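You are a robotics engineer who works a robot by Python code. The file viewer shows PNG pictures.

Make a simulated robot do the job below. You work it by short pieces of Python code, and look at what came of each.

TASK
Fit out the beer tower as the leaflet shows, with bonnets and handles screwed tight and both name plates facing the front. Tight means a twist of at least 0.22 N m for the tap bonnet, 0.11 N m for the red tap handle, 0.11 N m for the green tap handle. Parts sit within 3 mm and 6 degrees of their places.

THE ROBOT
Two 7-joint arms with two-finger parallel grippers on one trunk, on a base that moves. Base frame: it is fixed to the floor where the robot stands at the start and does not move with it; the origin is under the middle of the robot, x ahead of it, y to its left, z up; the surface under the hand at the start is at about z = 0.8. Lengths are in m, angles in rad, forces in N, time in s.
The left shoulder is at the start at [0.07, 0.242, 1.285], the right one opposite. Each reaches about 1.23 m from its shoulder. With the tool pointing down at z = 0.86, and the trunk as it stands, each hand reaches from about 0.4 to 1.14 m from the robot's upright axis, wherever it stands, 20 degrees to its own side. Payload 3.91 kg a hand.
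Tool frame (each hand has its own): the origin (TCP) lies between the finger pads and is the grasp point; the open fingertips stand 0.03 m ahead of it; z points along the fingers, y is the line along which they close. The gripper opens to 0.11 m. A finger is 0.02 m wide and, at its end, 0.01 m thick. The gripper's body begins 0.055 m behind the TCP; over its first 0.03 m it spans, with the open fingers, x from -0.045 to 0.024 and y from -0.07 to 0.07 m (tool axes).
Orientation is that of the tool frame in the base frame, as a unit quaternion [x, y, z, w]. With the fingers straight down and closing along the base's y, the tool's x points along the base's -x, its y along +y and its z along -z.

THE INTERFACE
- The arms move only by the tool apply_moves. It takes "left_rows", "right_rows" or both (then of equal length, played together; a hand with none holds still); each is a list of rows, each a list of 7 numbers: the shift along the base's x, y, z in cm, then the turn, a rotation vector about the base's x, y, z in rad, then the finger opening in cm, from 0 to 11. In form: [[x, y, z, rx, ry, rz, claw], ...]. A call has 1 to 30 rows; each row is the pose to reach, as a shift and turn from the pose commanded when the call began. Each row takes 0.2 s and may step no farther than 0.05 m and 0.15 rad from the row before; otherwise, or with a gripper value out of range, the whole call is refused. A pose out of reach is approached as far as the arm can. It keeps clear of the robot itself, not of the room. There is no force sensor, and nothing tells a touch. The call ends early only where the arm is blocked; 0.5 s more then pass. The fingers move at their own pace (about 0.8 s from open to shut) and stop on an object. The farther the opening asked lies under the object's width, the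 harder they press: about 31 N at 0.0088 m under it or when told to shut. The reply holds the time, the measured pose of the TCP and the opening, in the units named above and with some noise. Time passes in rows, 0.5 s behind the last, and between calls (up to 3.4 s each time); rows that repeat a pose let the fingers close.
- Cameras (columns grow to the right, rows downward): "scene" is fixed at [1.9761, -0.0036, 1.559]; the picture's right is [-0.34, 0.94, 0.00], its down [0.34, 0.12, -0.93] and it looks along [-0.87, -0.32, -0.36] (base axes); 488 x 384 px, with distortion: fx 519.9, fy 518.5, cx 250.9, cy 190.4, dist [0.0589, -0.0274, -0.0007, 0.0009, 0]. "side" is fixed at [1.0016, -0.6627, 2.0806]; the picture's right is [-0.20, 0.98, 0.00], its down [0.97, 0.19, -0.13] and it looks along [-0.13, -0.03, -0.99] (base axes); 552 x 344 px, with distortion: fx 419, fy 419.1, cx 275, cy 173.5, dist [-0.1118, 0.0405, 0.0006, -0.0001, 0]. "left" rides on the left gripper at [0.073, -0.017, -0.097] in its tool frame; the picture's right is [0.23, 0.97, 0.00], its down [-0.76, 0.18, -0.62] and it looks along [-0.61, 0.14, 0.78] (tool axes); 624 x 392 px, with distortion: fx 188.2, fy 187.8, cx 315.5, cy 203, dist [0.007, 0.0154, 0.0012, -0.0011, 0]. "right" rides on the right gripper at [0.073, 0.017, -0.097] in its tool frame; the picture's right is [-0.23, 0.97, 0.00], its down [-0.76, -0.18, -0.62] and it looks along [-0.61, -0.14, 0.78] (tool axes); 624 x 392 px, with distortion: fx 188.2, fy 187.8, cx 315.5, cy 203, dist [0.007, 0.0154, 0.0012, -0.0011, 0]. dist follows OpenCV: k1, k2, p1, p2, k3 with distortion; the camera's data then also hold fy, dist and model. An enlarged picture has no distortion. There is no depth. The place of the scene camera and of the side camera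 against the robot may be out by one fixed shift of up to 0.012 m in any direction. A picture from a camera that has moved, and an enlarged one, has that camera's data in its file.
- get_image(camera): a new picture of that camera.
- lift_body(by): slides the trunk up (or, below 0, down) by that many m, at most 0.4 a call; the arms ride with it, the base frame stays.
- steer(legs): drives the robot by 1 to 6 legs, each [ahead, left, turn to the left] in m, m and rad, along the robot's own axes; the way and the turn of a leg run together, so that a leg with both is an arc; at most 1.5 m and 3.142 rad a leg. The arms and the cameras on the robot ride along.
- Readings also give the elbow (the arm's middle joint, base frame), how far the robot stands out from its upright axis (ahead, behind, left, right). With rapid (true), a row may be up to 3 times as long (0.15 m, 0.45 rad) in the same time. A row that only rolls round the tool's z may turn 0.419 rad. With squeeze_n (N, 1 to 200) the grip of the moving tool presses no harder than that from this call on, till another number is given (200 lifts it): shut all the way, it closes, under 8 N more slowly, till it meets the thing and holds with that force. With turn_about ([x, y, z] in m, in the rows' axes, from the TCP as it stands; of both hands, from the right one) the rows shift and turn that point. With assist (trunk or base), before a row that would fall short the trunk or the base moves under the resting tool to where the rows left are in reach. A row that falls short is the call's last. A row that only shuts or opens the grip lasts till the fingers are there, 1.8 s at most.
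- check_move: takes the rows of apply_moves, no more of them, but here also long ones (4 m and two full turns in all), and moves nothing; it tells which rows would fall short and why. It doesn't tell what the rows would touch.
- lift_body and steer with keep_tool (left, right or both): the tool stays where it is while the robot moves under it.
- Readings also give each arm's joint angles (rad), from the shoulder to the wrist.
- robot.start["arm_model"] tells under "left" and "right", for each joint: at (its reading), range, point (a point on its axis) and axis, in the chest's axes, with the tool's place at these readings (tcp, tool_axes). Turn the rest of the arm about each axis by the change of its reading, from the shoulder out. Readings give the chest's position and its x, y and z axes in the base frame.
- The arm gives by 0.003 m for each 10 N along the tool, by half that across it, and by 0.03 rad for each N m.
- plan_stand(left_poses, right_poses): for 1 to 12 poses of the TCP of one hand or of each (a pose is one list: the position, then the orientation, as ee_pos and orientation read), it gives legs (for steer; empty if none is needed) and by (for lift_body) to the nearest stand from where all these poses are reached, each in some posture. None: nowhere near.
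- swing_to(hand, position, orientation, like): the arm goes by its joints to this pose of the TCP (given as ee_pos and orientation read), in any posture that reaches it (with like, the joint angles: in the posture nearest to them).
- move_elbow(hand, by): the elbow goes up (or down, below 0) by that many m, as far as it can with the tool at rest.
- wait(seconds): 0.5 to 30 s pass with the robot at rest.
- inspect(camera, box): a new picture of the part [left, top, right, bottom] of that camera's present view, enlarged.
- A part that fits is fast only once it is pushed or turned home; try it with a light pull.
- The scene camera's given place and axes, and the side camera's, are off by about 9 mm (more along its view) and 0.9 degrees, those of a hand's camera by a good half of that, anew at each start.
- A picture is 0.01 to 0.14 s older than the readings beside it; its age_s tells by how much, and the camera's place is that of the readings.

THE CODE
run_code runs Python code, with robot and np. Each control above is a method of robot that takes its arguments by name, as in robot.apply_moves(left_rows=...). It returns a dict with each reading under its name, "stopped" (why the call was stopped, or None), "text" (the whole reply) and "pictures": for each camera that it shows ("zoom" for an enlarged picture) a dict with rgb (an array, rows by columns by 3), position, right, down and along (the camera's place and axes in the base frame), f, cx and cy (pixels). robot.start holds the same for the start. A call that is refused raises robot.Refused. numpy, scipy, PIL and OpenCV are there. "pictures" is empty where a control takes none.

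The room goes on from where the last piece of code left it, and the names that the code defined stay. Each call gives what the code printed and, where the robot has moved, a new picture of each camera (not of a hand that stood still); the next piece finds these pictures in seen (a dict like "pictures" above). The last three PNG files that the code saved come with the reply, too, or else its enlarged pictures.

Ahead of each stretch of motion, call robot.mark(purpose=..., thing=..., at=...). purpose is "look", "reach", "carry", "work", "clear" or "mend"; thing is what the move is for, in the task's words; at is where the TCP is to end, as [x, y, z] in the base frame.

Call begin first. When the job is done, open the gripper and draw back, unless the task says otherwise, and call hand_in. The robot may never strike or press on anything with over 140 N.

Request:
begin()

```text
The code runs in /workdir/runs/start0.
t: 0.0
left_ee_pos: [0.7474, -0.0415, 1.307]
left_orientation: [-0.001, 1.0, 0.001, 0.0]
left_finger_gap: 0.11
left_joint angles: [1.895, 0.414, -1.58, 1.667, -1.269, 1.656, -1.874]
left_elbow: [0.5558, 0.4236, 1.4462]
right_ee_pos: [0.5113, -0.5603, 1.3075]
right_orientation: [0.0, 1.0, 0.0, -0.001]
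right_finger_gap: 0.1098
right_joint angles: [0.761, 1.569, -0.288, 2.119, -1.318, 1.967, -2.541]
right_elbow: [0.1034, -0.7835, 1.2995]
trunk travel left (down, up): [-0.73, 0.21]
robot x, y, heading: [-0.001, 0.0008, 0.003]
stands out: [0.802, 0.27, 0.496, 0.87]
chest position: [0.0099, -0.0057, 1.2841]
chest axes: [[1.0, 0.0, -0.0079], [0.0, 1.0, 0.0038], [0.0079, -0.0038, 1.0]]
at 0 s; pictures: scene, right, left, side
```

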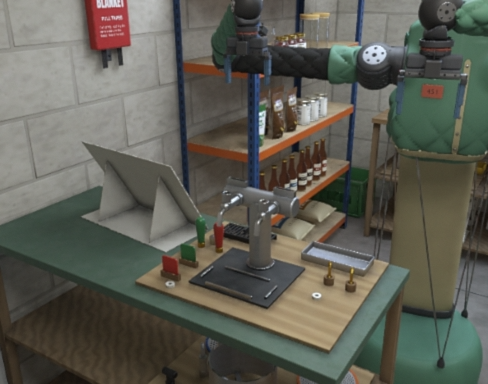

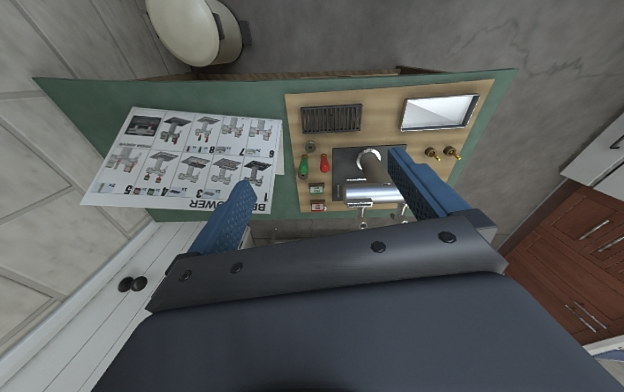

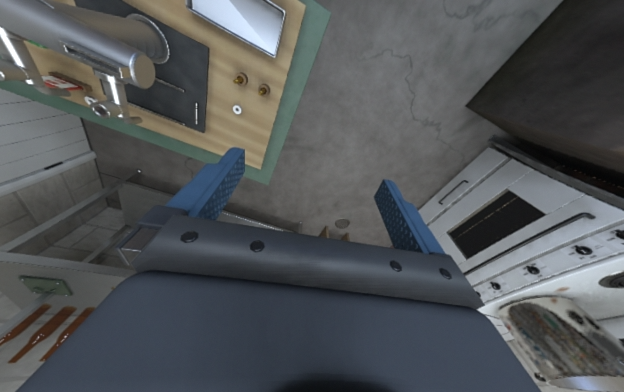

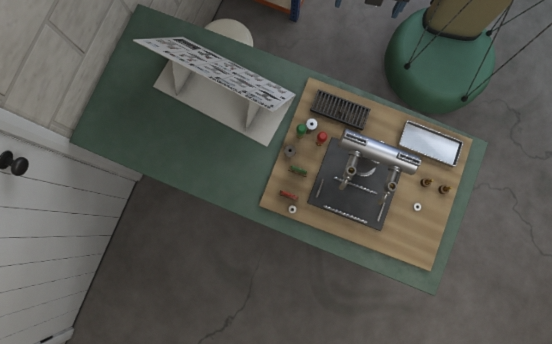

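```python
import numpy as np, cv2
from PIL import Image
print(robot.start.keys())
print(robot.start['arm_model'])
def save(p,name,rot=0):
    a=p['rgb']
    if rot: a=np.rot90(a,rot)
    Image.fromarray(np.ascontiguousarray(a)).save(name)
r=robot.inspect(camera='right',box=[70,95,300,225]); z=r['pictures']['zoom']; print({k:v for k,v in z.items() if k!='rgb'}, z['rgb'].shape); save(z,'a.png',2)
r=robot.inspect(camera='side',box=[250,70,480,280]); save(r['pictures']['zoom'],'b.png')
r=robot.inspect(camera='scene',box=[130,160,400,360]); save(r['pictures']['zoom'],'c.png')
```

```text
dict_keys(['stopped', 'text', 't', 'left_ee_pos', 'left_orientation', 'left_finger_gap', 'left_joint angles', 'left_elbow', 'right_ee_pos', 'right_orientation', 'right_finger_gap', 'right_joint angles', 'right_elbow', 'trunk travel left (down, up)', 'robot x, y, heading', 'stands out', 'chest position', 'chest axes', 'pictures', 'arm_model'])
{'left': {'at': [1.8956, 0.41382, -1.58022, 1.66766, -1.26851, 1.65667, -1.87466], 'range': [[-1.15192, 2.96706], [-0.40143, 2.56563], [-2.56563, 2.56563], [0.03491, 2.51327], [-2.86234, 2.86234], [-2.00713, 2.00713], [-3.00197, 3.00197]], 'point': [[0.0598, 0.1608, 0.0006], [0.0598, 0.2474, 0.0003], [0.2002, 0.3129, 0.0485], [0.542, 0.4316, 0.1659], [0.6229, 0.2915, 0.1927], [0.724, -0.0309, 0.2255], [0.7248, -0.0313, 0.1705]], 'axis': [[0.0, -1.0, 0.0038], [-0.3266, 0.0036, 0.9451], [-0.8654, -0.4033, -0.2975], [0.323, 0.005, -0.9464], [-0.2977, 0.9498, -0.0966], [0.9538, 0.3002, 0.0126], [-0.0153, 0.0067, 0.9999]], 'slides': [False, False, False, False, False, False, False], 'tcp': [0.7269, -0.0322, 0.0355], 'tool_axes': [[-0.9999, -0.0011, -0.0153], [-0.001, 1.0, -0.0067], [0.0153, -0.0067, -0.9999]]}, 'right': {'at': [0.76027, 1.56835, -0.28746, 2.11953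, -1.31807, 1.96768, -2.5412], 'range': [[-1.15192, 2.96706], [-0.40143, 2.56563], [-2.56563, 2.56563], [0.03491, 2.51327], [-2.86234, 2.86234], [-2.00713, 2.00713], [-3.00197, 3.00197]], 'point': [[0.0598, -0.1509, 0.0018], [0.0598, -0.2376, 0.0021], [0.0601, -0.3998, 0.0025], [0.0936, -0.7783, 0.0204], [0.2315, -0.7263, 0.0923], [0.488, -0.5485, 0.2259], [0.4888, -0.5489, 0.1709]], 'axis': [[0.0, -1.0, 0.0038], [-0.7192, -0.0026, -0.6948], [0.0016, -1.0, 0.0021], [-0.4624, 0.0011, 0.8867], [0.7557, 0.5236, 0.3934], [-0.5647, 0.8252, -0.0135], [0.0139, -0.0068, -0.9999]], 'slides': [False, False, False, False, False, False, False], 'tcp': [0.4907, -0.5498, 0.0359], 'tool_axes': [[-0.9999, 0.0001, -0.0139], [0.0002, 1.0, -0.0068], [0.0139, -0.0068, -0.9999]]}}
{'position': array([ 0.4379, -0.543 ,  1.4039]), 'right': array([2.275e-01, 9.738e-01, 3.000e-04]), 'down': array([ 0.7644, -0.1787,  0.6196]), 'along': array([ 0.6033, -0.1407, -0.785 ]), 'f': 539.1, 'cx': 668.1, 'cy': 317.2, 'age_s': 0.014} (388, 624, 3)
at 0 s; pictures: a.png, b.png, c.png
```

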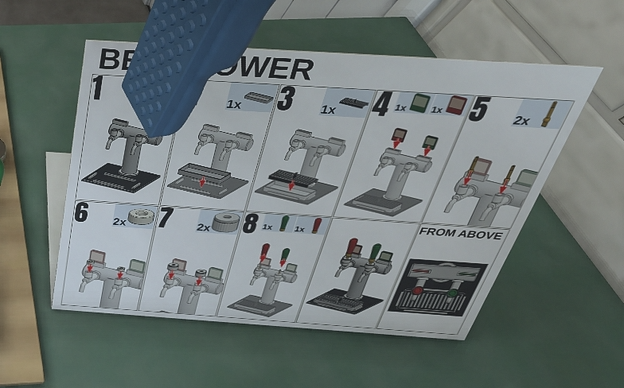

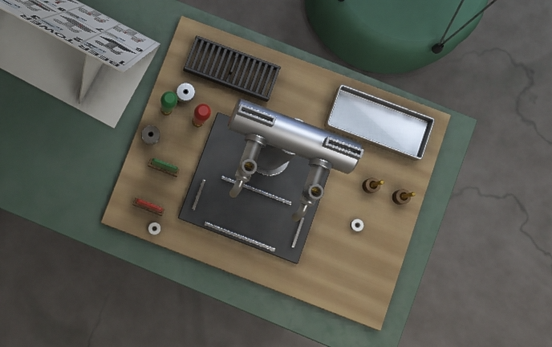

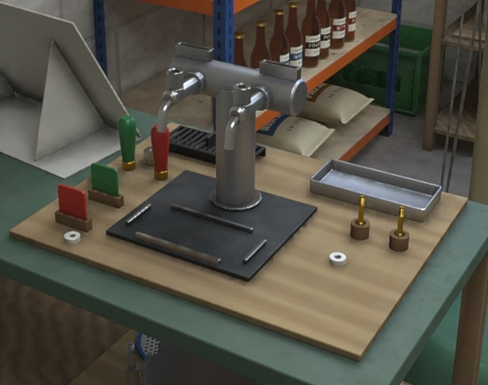

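```python
def zoom(cam,box,name,rot=0,scale=1):
    r=robot.inspect(camera=cam,box=box); z=r['pictures']['zoom']
    a=z['rgb']
    if rot: a=np.rot90(a,rot)
    im=Image.fromarray(np.ascontiguousarray(a))
    if scale!=1: im=im.resize((int(im.width*scale),int(im.height*scale)),Image.BICUBIC)
    im.save(name); return z
zoom('right',[185,150,285,215],'a.png',2,2)
zoom('right',[85,145,195,205],'b.png',2,2)
zoom('right',[185,105,285,165],'c.png',2,2)
```

```text
at 0 s; pictures: a.png, b.png, c.png
```

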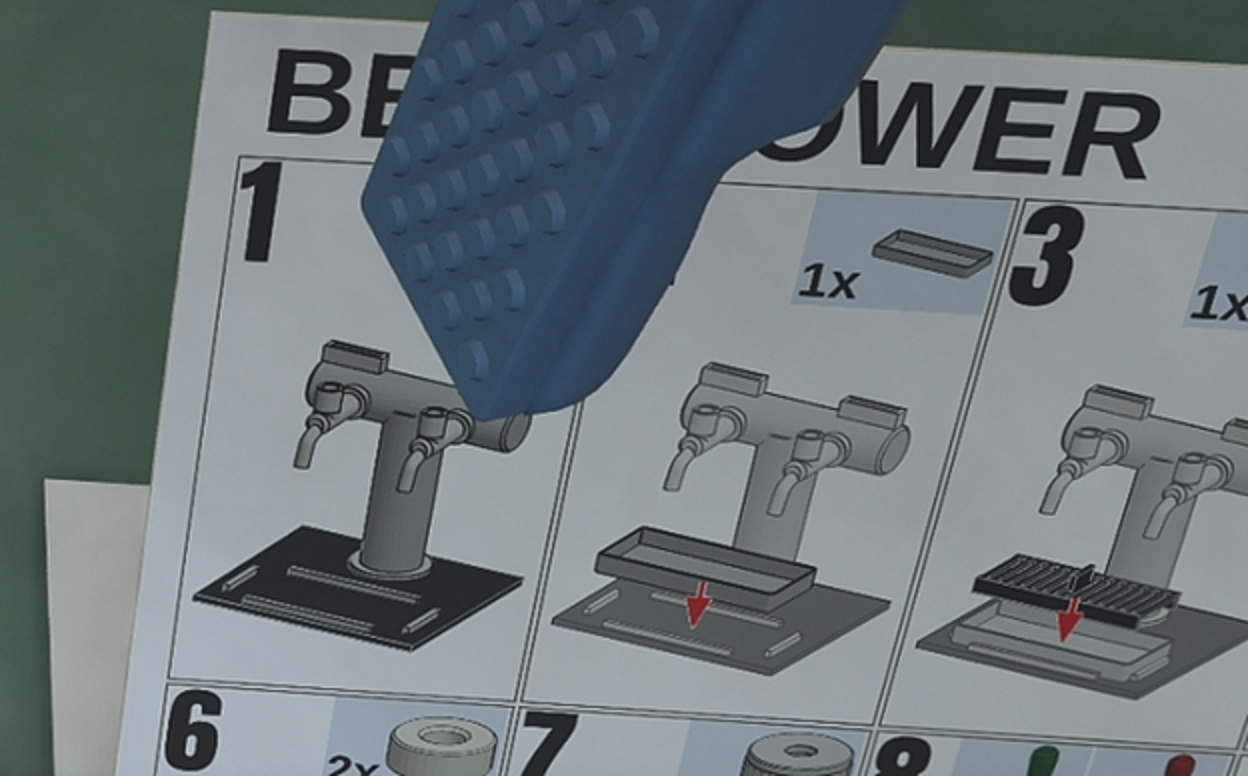

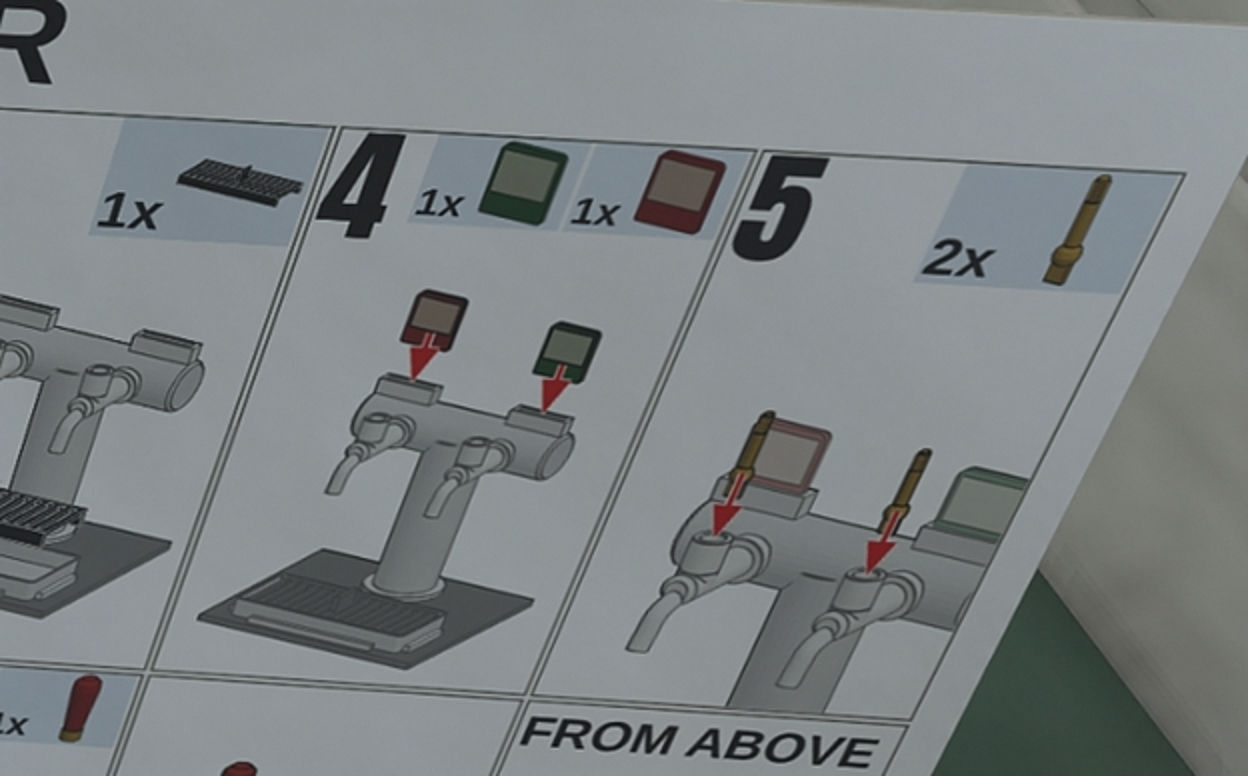

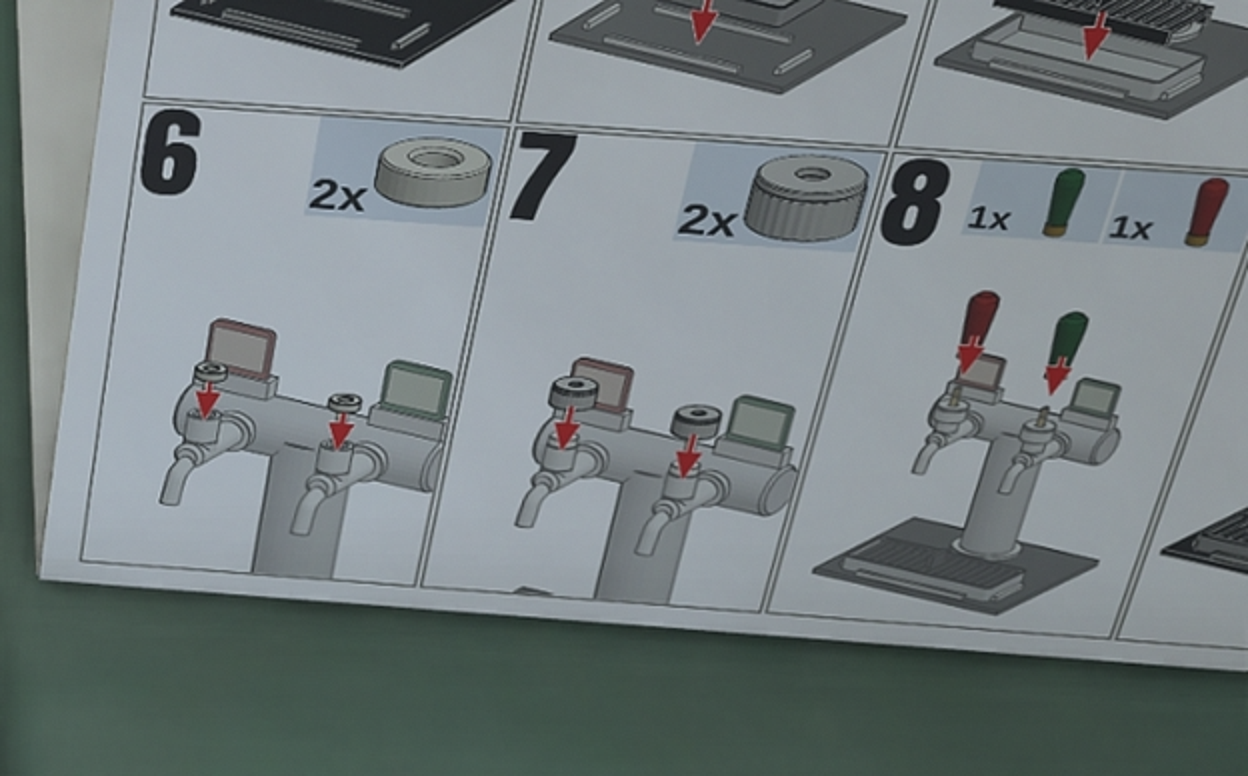

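```python
zoom('right',[110,100,210,160],'a.png',2,2)
zoom('right',[280,125,410,225],'b.png',2,2)
zoom('left',[20,0,290,140],'c.png',0,2)
```

```text
at 0 s; pictures: a.png, b.png, c.png
```

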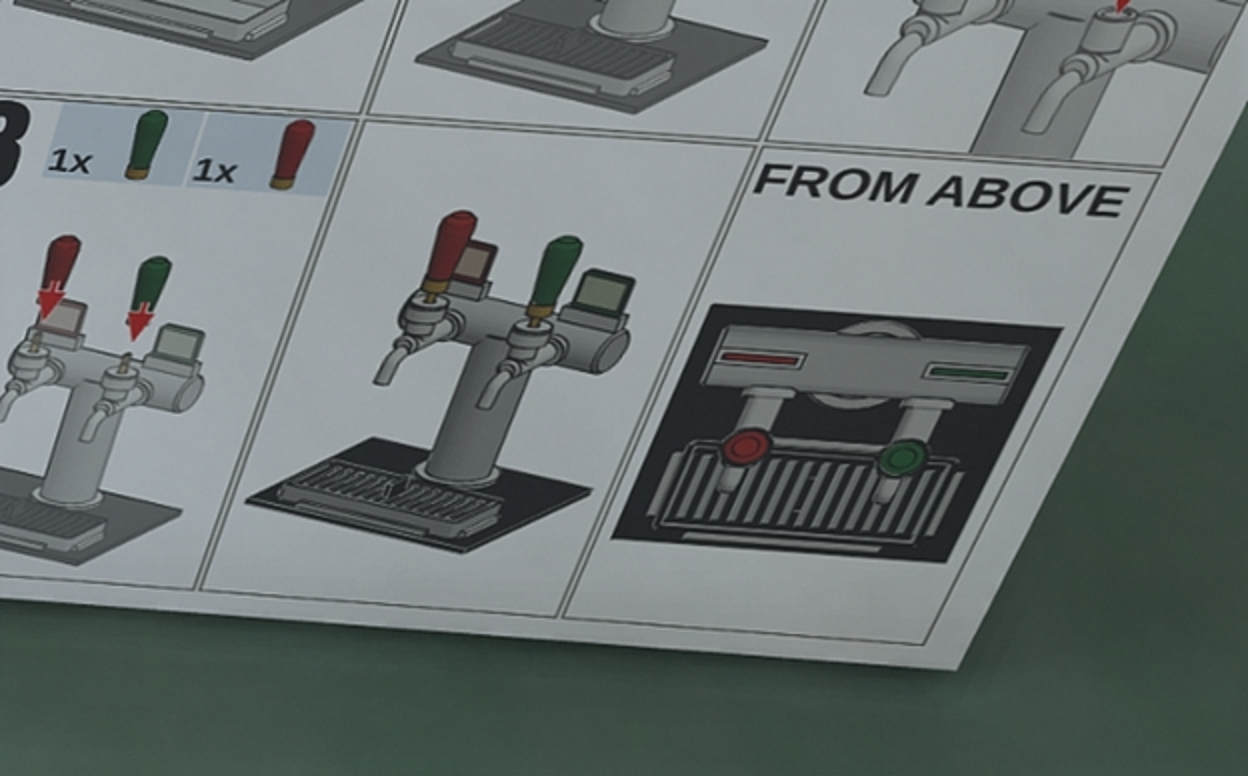

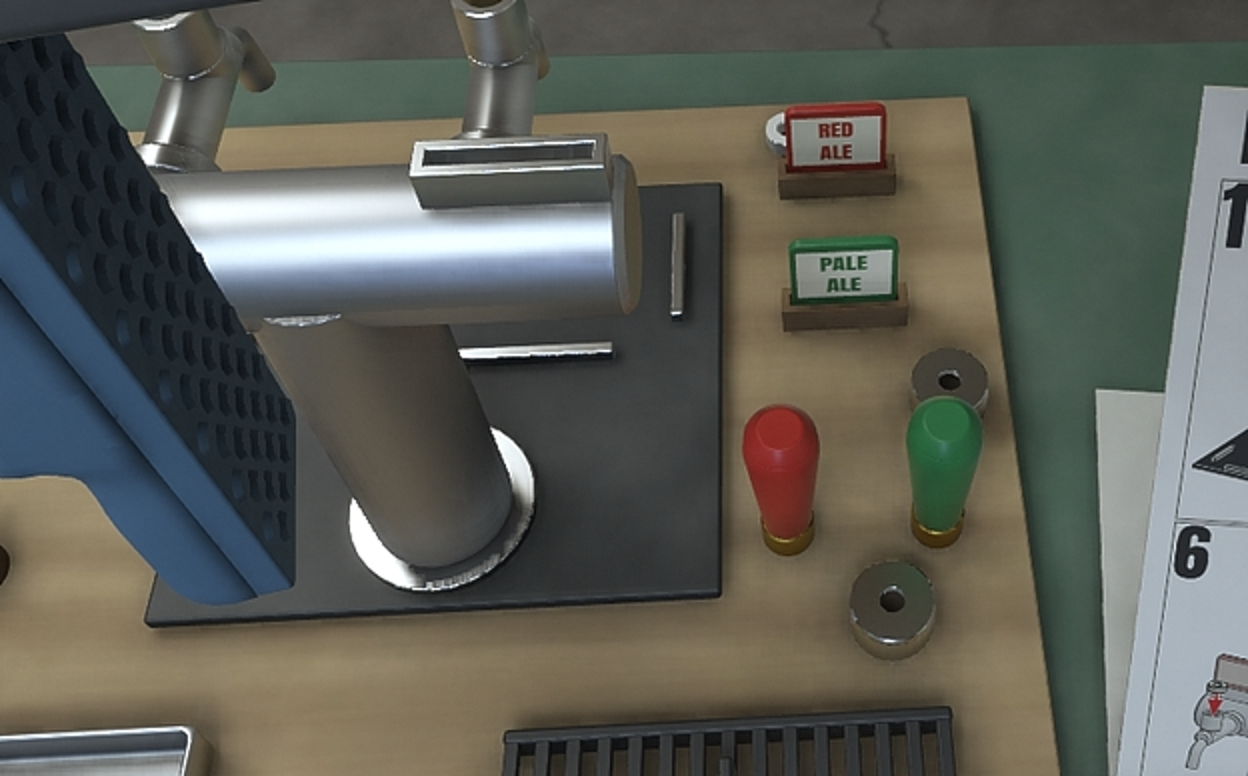

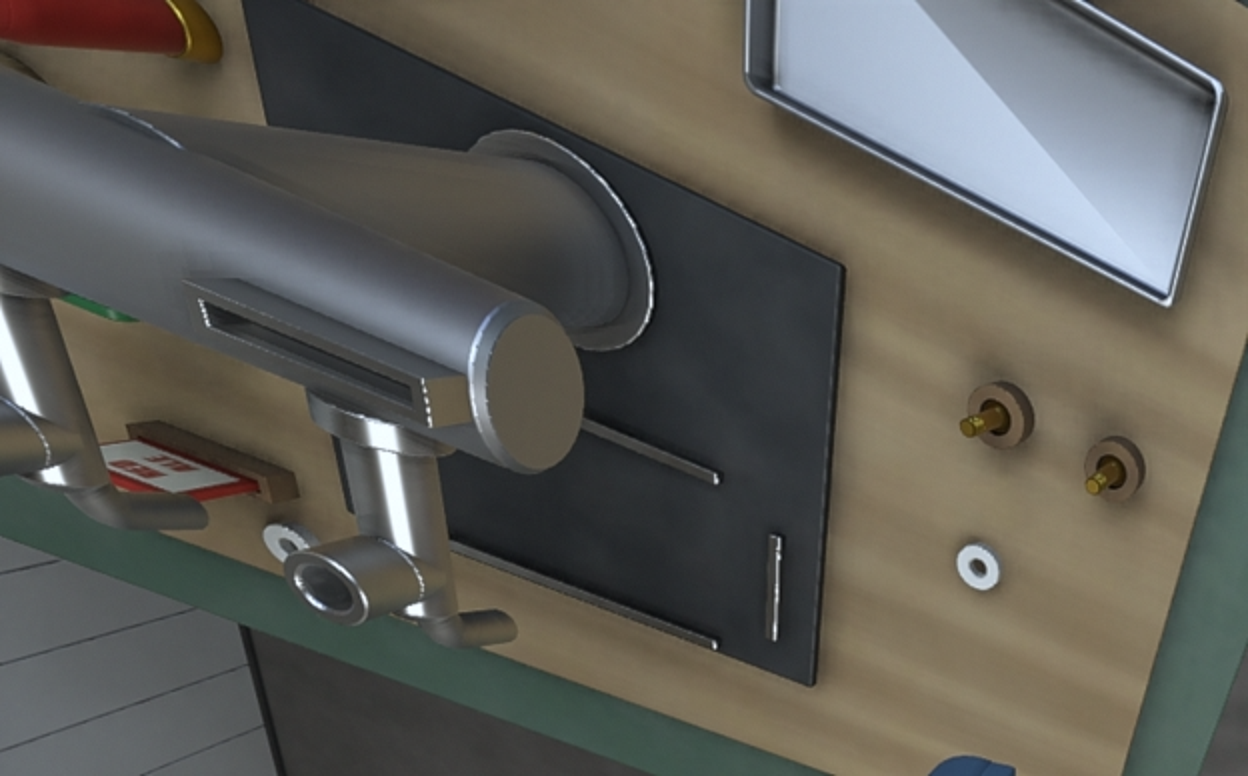

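```python
import pickle
Z={}
def zm(key,cam,box,scale=2,show=None):
    r=robot.inspect(camera=cam,box=[int(b) for b in box]); z=r['pictures']['zoom']; Z[key]=z
    im=Image.fromarray(z['rgb']); im=im.resize((int(im.width*scale),int(im.height*scale)),Image.BICUBIC); z['scale']=scale
    im.save(key+'.png'); return z
zm('s1','side',[330,110,480,225])
zm('s2','side',[265,80,385,170])
zm('s3','side',[265,140,405,240])
```

```text
at 0 s; pictures: s1.png, s2.png, s3.png
```

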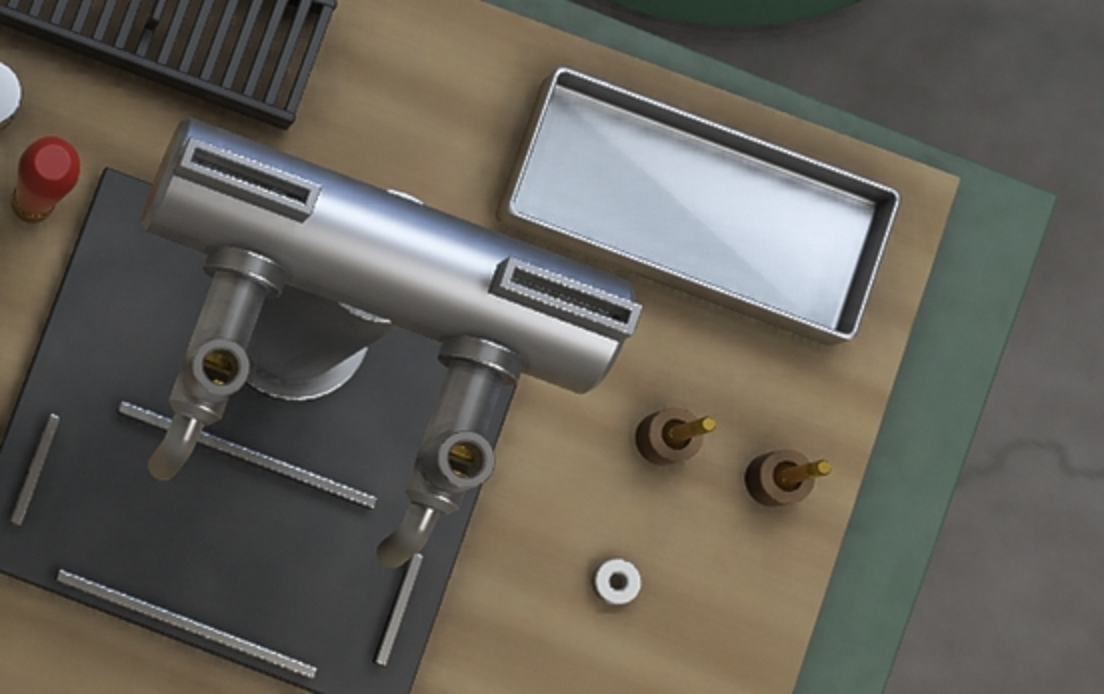

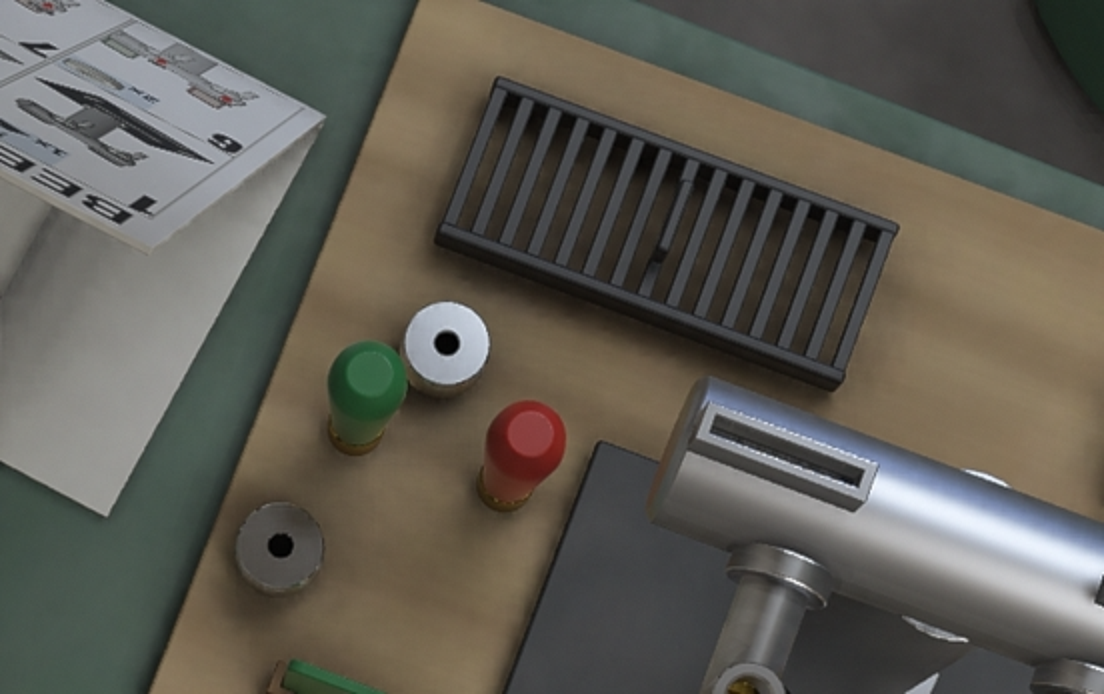

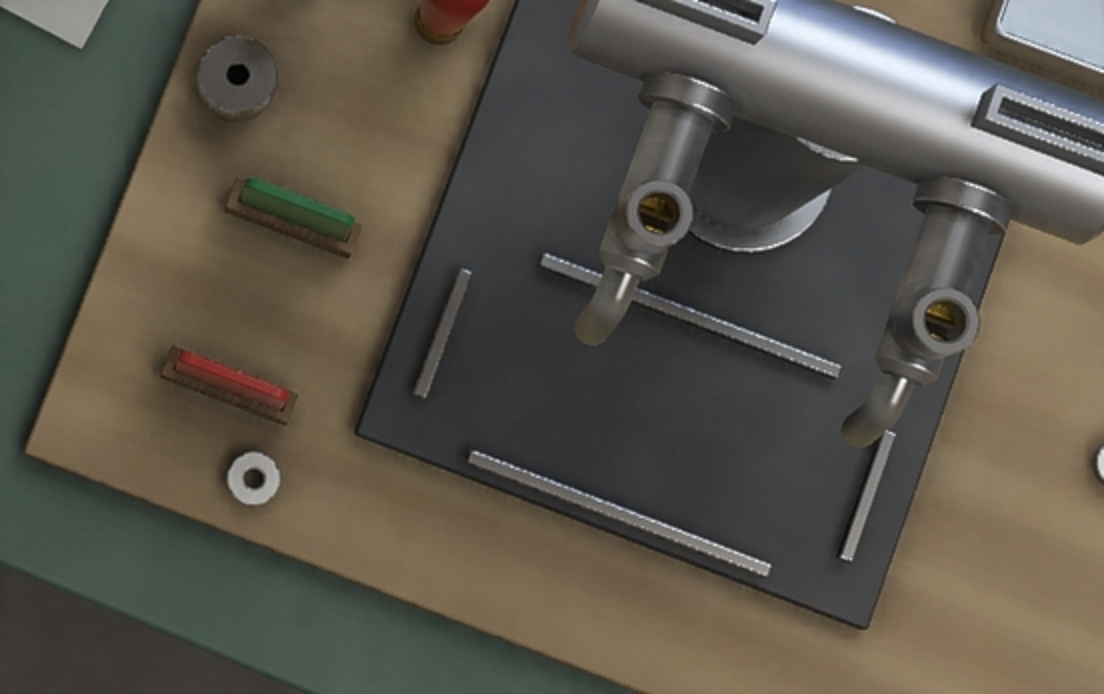

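```python
zm('c1','scene',[210,170,310,250])
zm('c2','scene',[150,205,270,300])
zm('c3','scene',[270,230,385,320])
```

```text
at 0 s; pictures: c1.png, c2.png, c3.png
```

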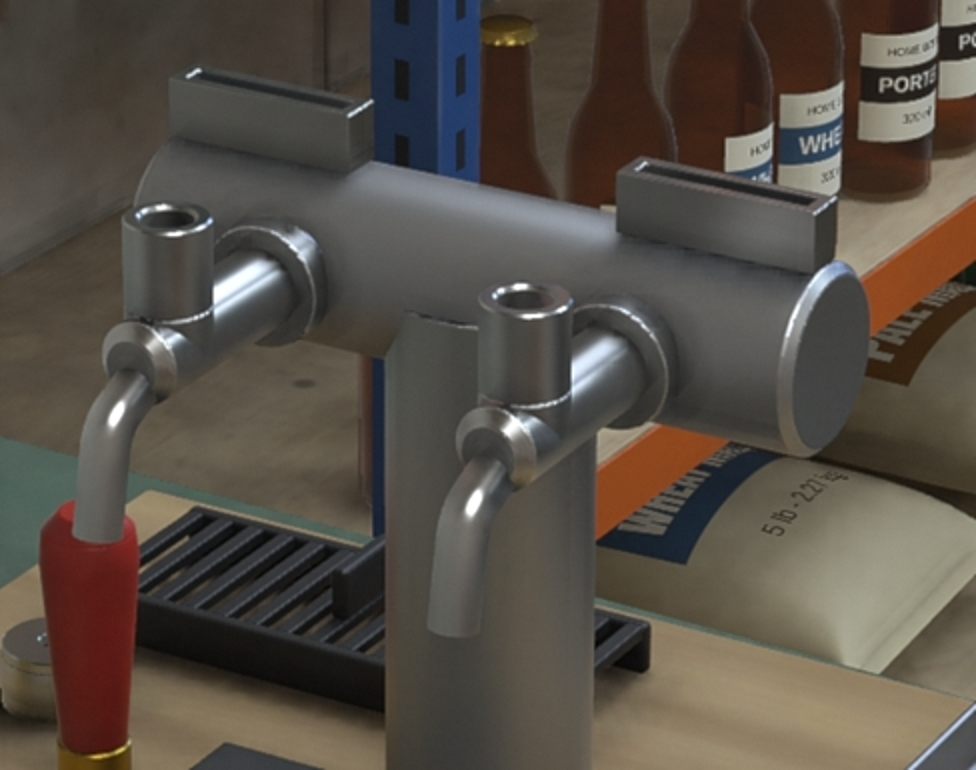

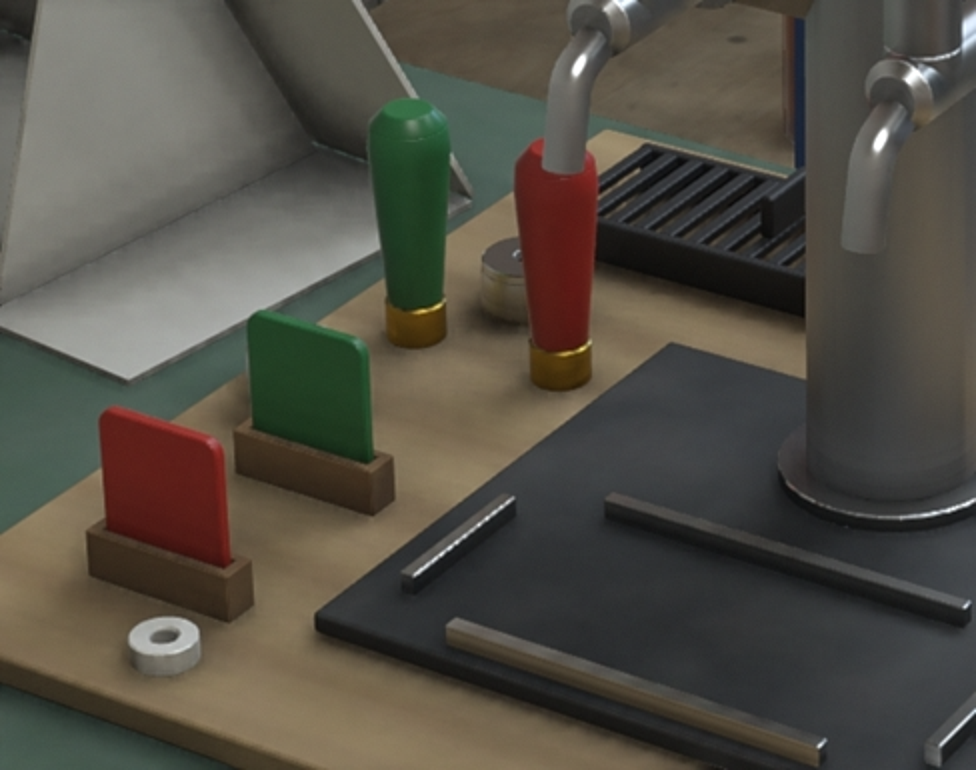

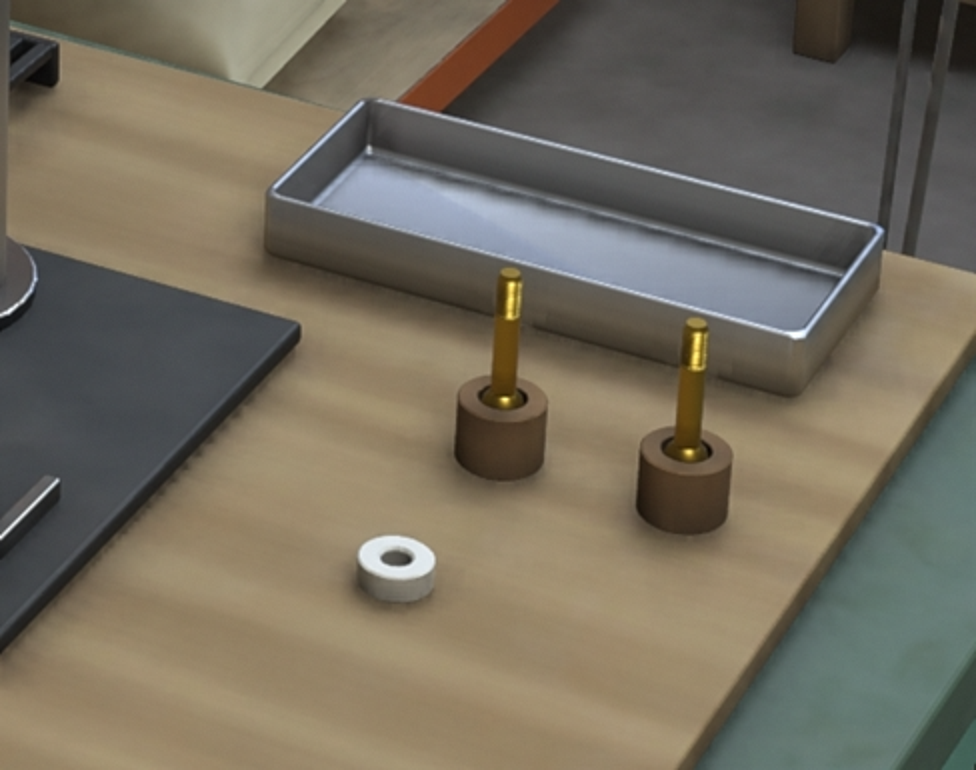

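```python
zm('r1','right',[285,90,400,165])
zm('r2','right',[385,80,495,170])
zm('l1','left',[180,0,300,130])
```

```text
at 0 s; pictures: r1.png, r2.png, l1.png
```

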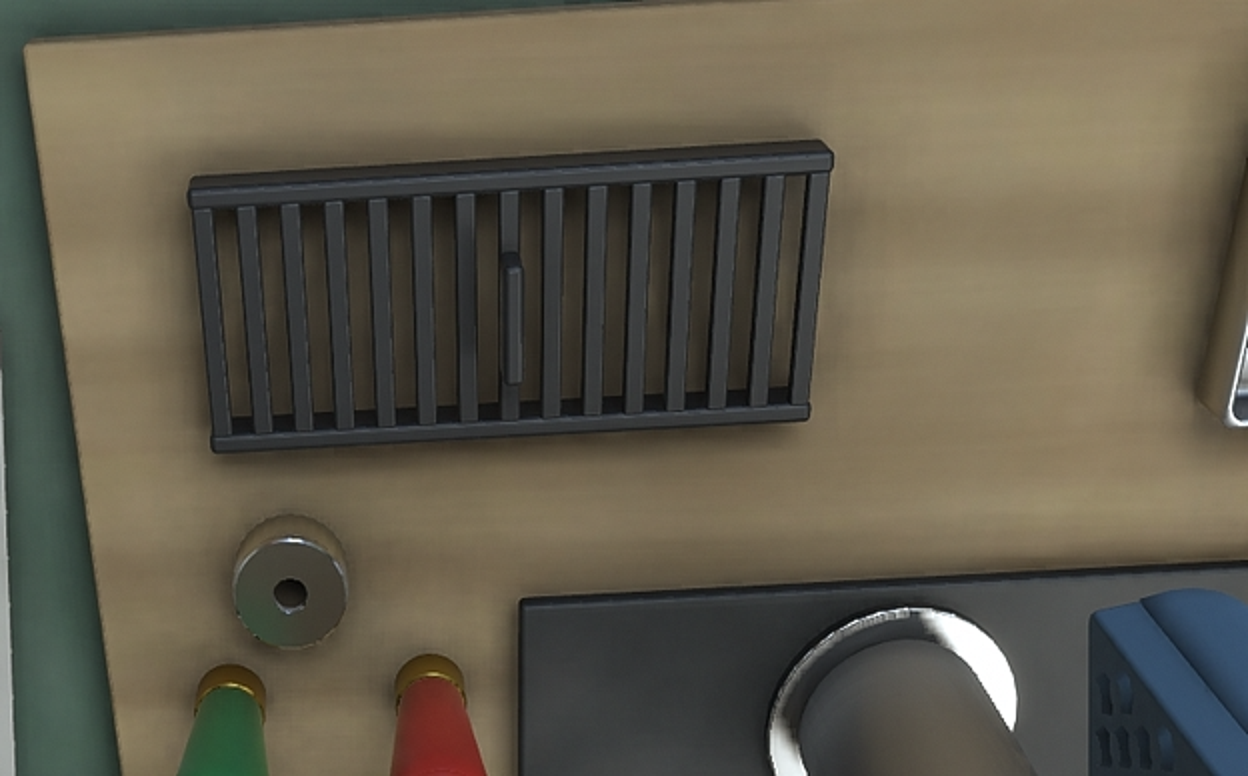

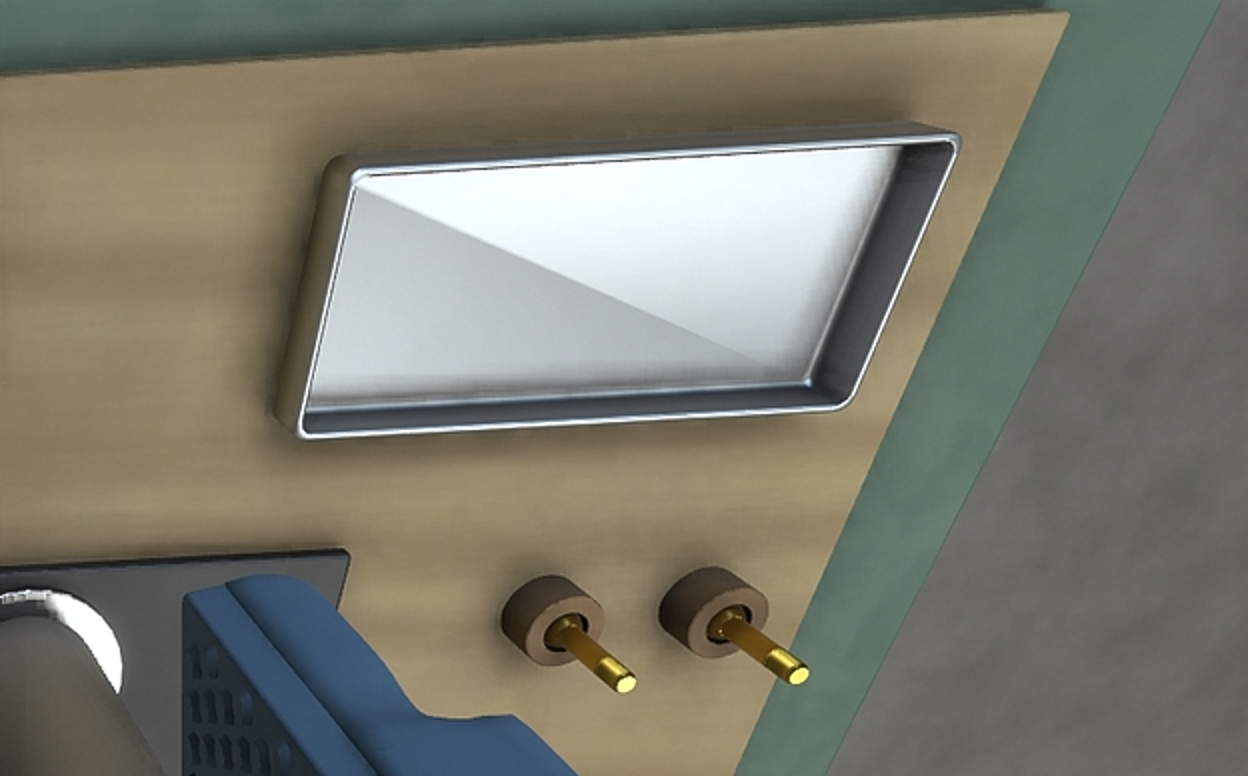

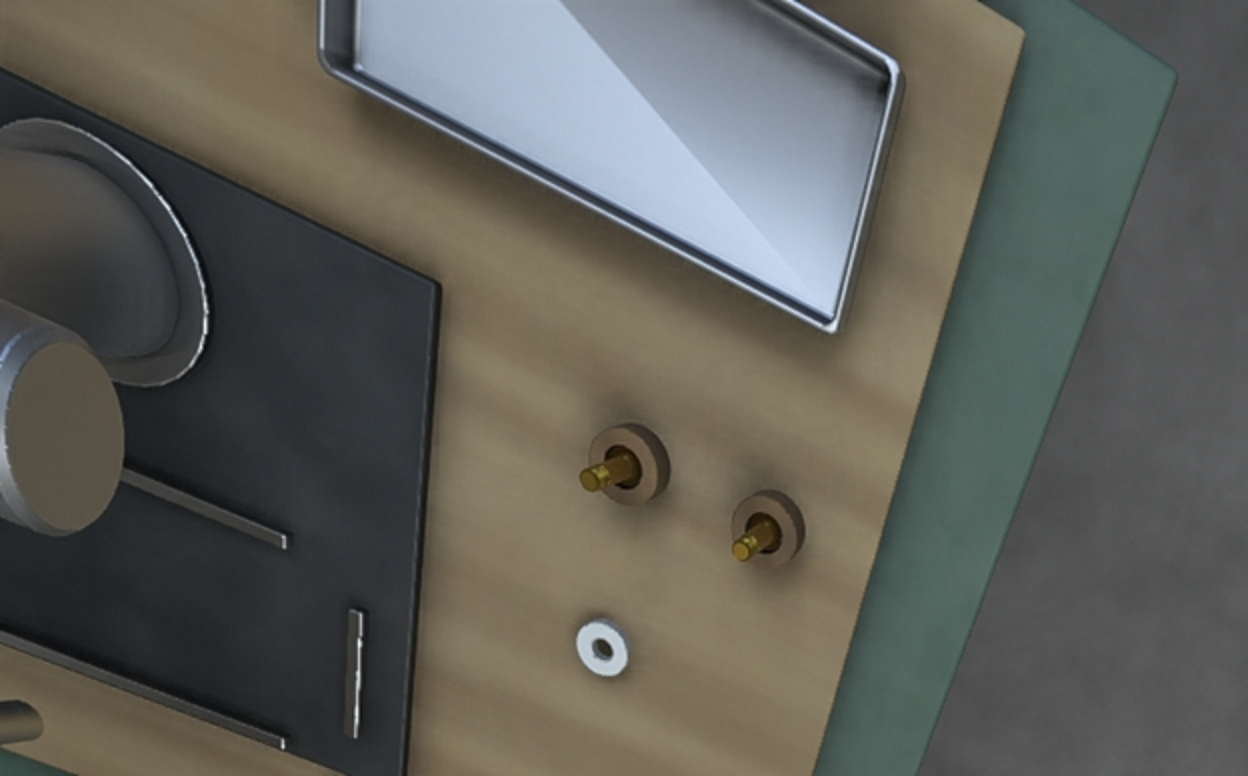

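```python
zm('r3','right',[285,140,425,235])
zm('l2','left',[20,20,170,130])
zm('c4','scene',[130,230,360,365])
for k,z in Z.items(): print(k,z['rgb'].shape,z['position'],z['f'],z['cx'],z['cy'],z['along'])
```

```text
s1 (347, 552, 3) [ 1.0016 -0.6627  2.0806] 1228.0 -114.0 191.5 [-0.1308 -0.026  -0.9911]
s2 (347, 552, 3) [ 1.0016 -0.6627  2.0806] 1592.1 83.3 359.9 [-0.1308 -0.026  -0.9911]
s3 (347, 552, 3) [ 1.0016 -0.6627  2.0806] 1433.7 67.7 116.0 [-0.1308 -0.026  -0.9911]
c1 (385, 488, 3) [ 1.9761 -0.0036  1.559 ] 2500.2 200.3 98.1 [-0.8749 -0.3214 -0.3622]
c2 (385, 488, 3) [ 1.9761 -0.0036  1.559 ] 2107.6 409.2 -59.3 [-0.8749 -0.3214 -0.3622]
c3 (385, 488, 3) [ 1.9761 -0.0036  1.559 ] 2216.4 -81.2 -167.8 [-0.8749 -0.3214 -0.3622]
r1 (388, 624, 3) [ 0.4379 -0.543   1.4039] 975.6 172.0 585.5 [ 0.6033 -0.1407 -0.785 ]
r2 (388, 624, 3) [ 0.4379 -0.543   1.4039] 813.9 -219.7 530.0 [ 0.6033 -0.1407 -0.785 ]
l1 (388, 624, 3) [ 0.676  -0.0599  1.4036] 579.0 540.5 611.2 [ 0.6066  0.1433 -0.7819]
r3 (388, 624, 3) [ 0.4379 -0.543   1.4039] 768.0 151.1 257.5 [ 0.6033 -0.1407 -0.785 ]
l2 (388, 624, 3) [ 0.676  -0.0599  1.4036] 670.6 1041.8 628.6 [ 0.6066  0.1433 -0.7819]
c4 (385, 488, 3) [ 1.9761 -0.0036  1.559 ] 1106.6 256.5 -33.7 [-0.8749 -0.3214 -0.3622]
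at 0 s; pictures: r3.png, l2.png, c4.png
```

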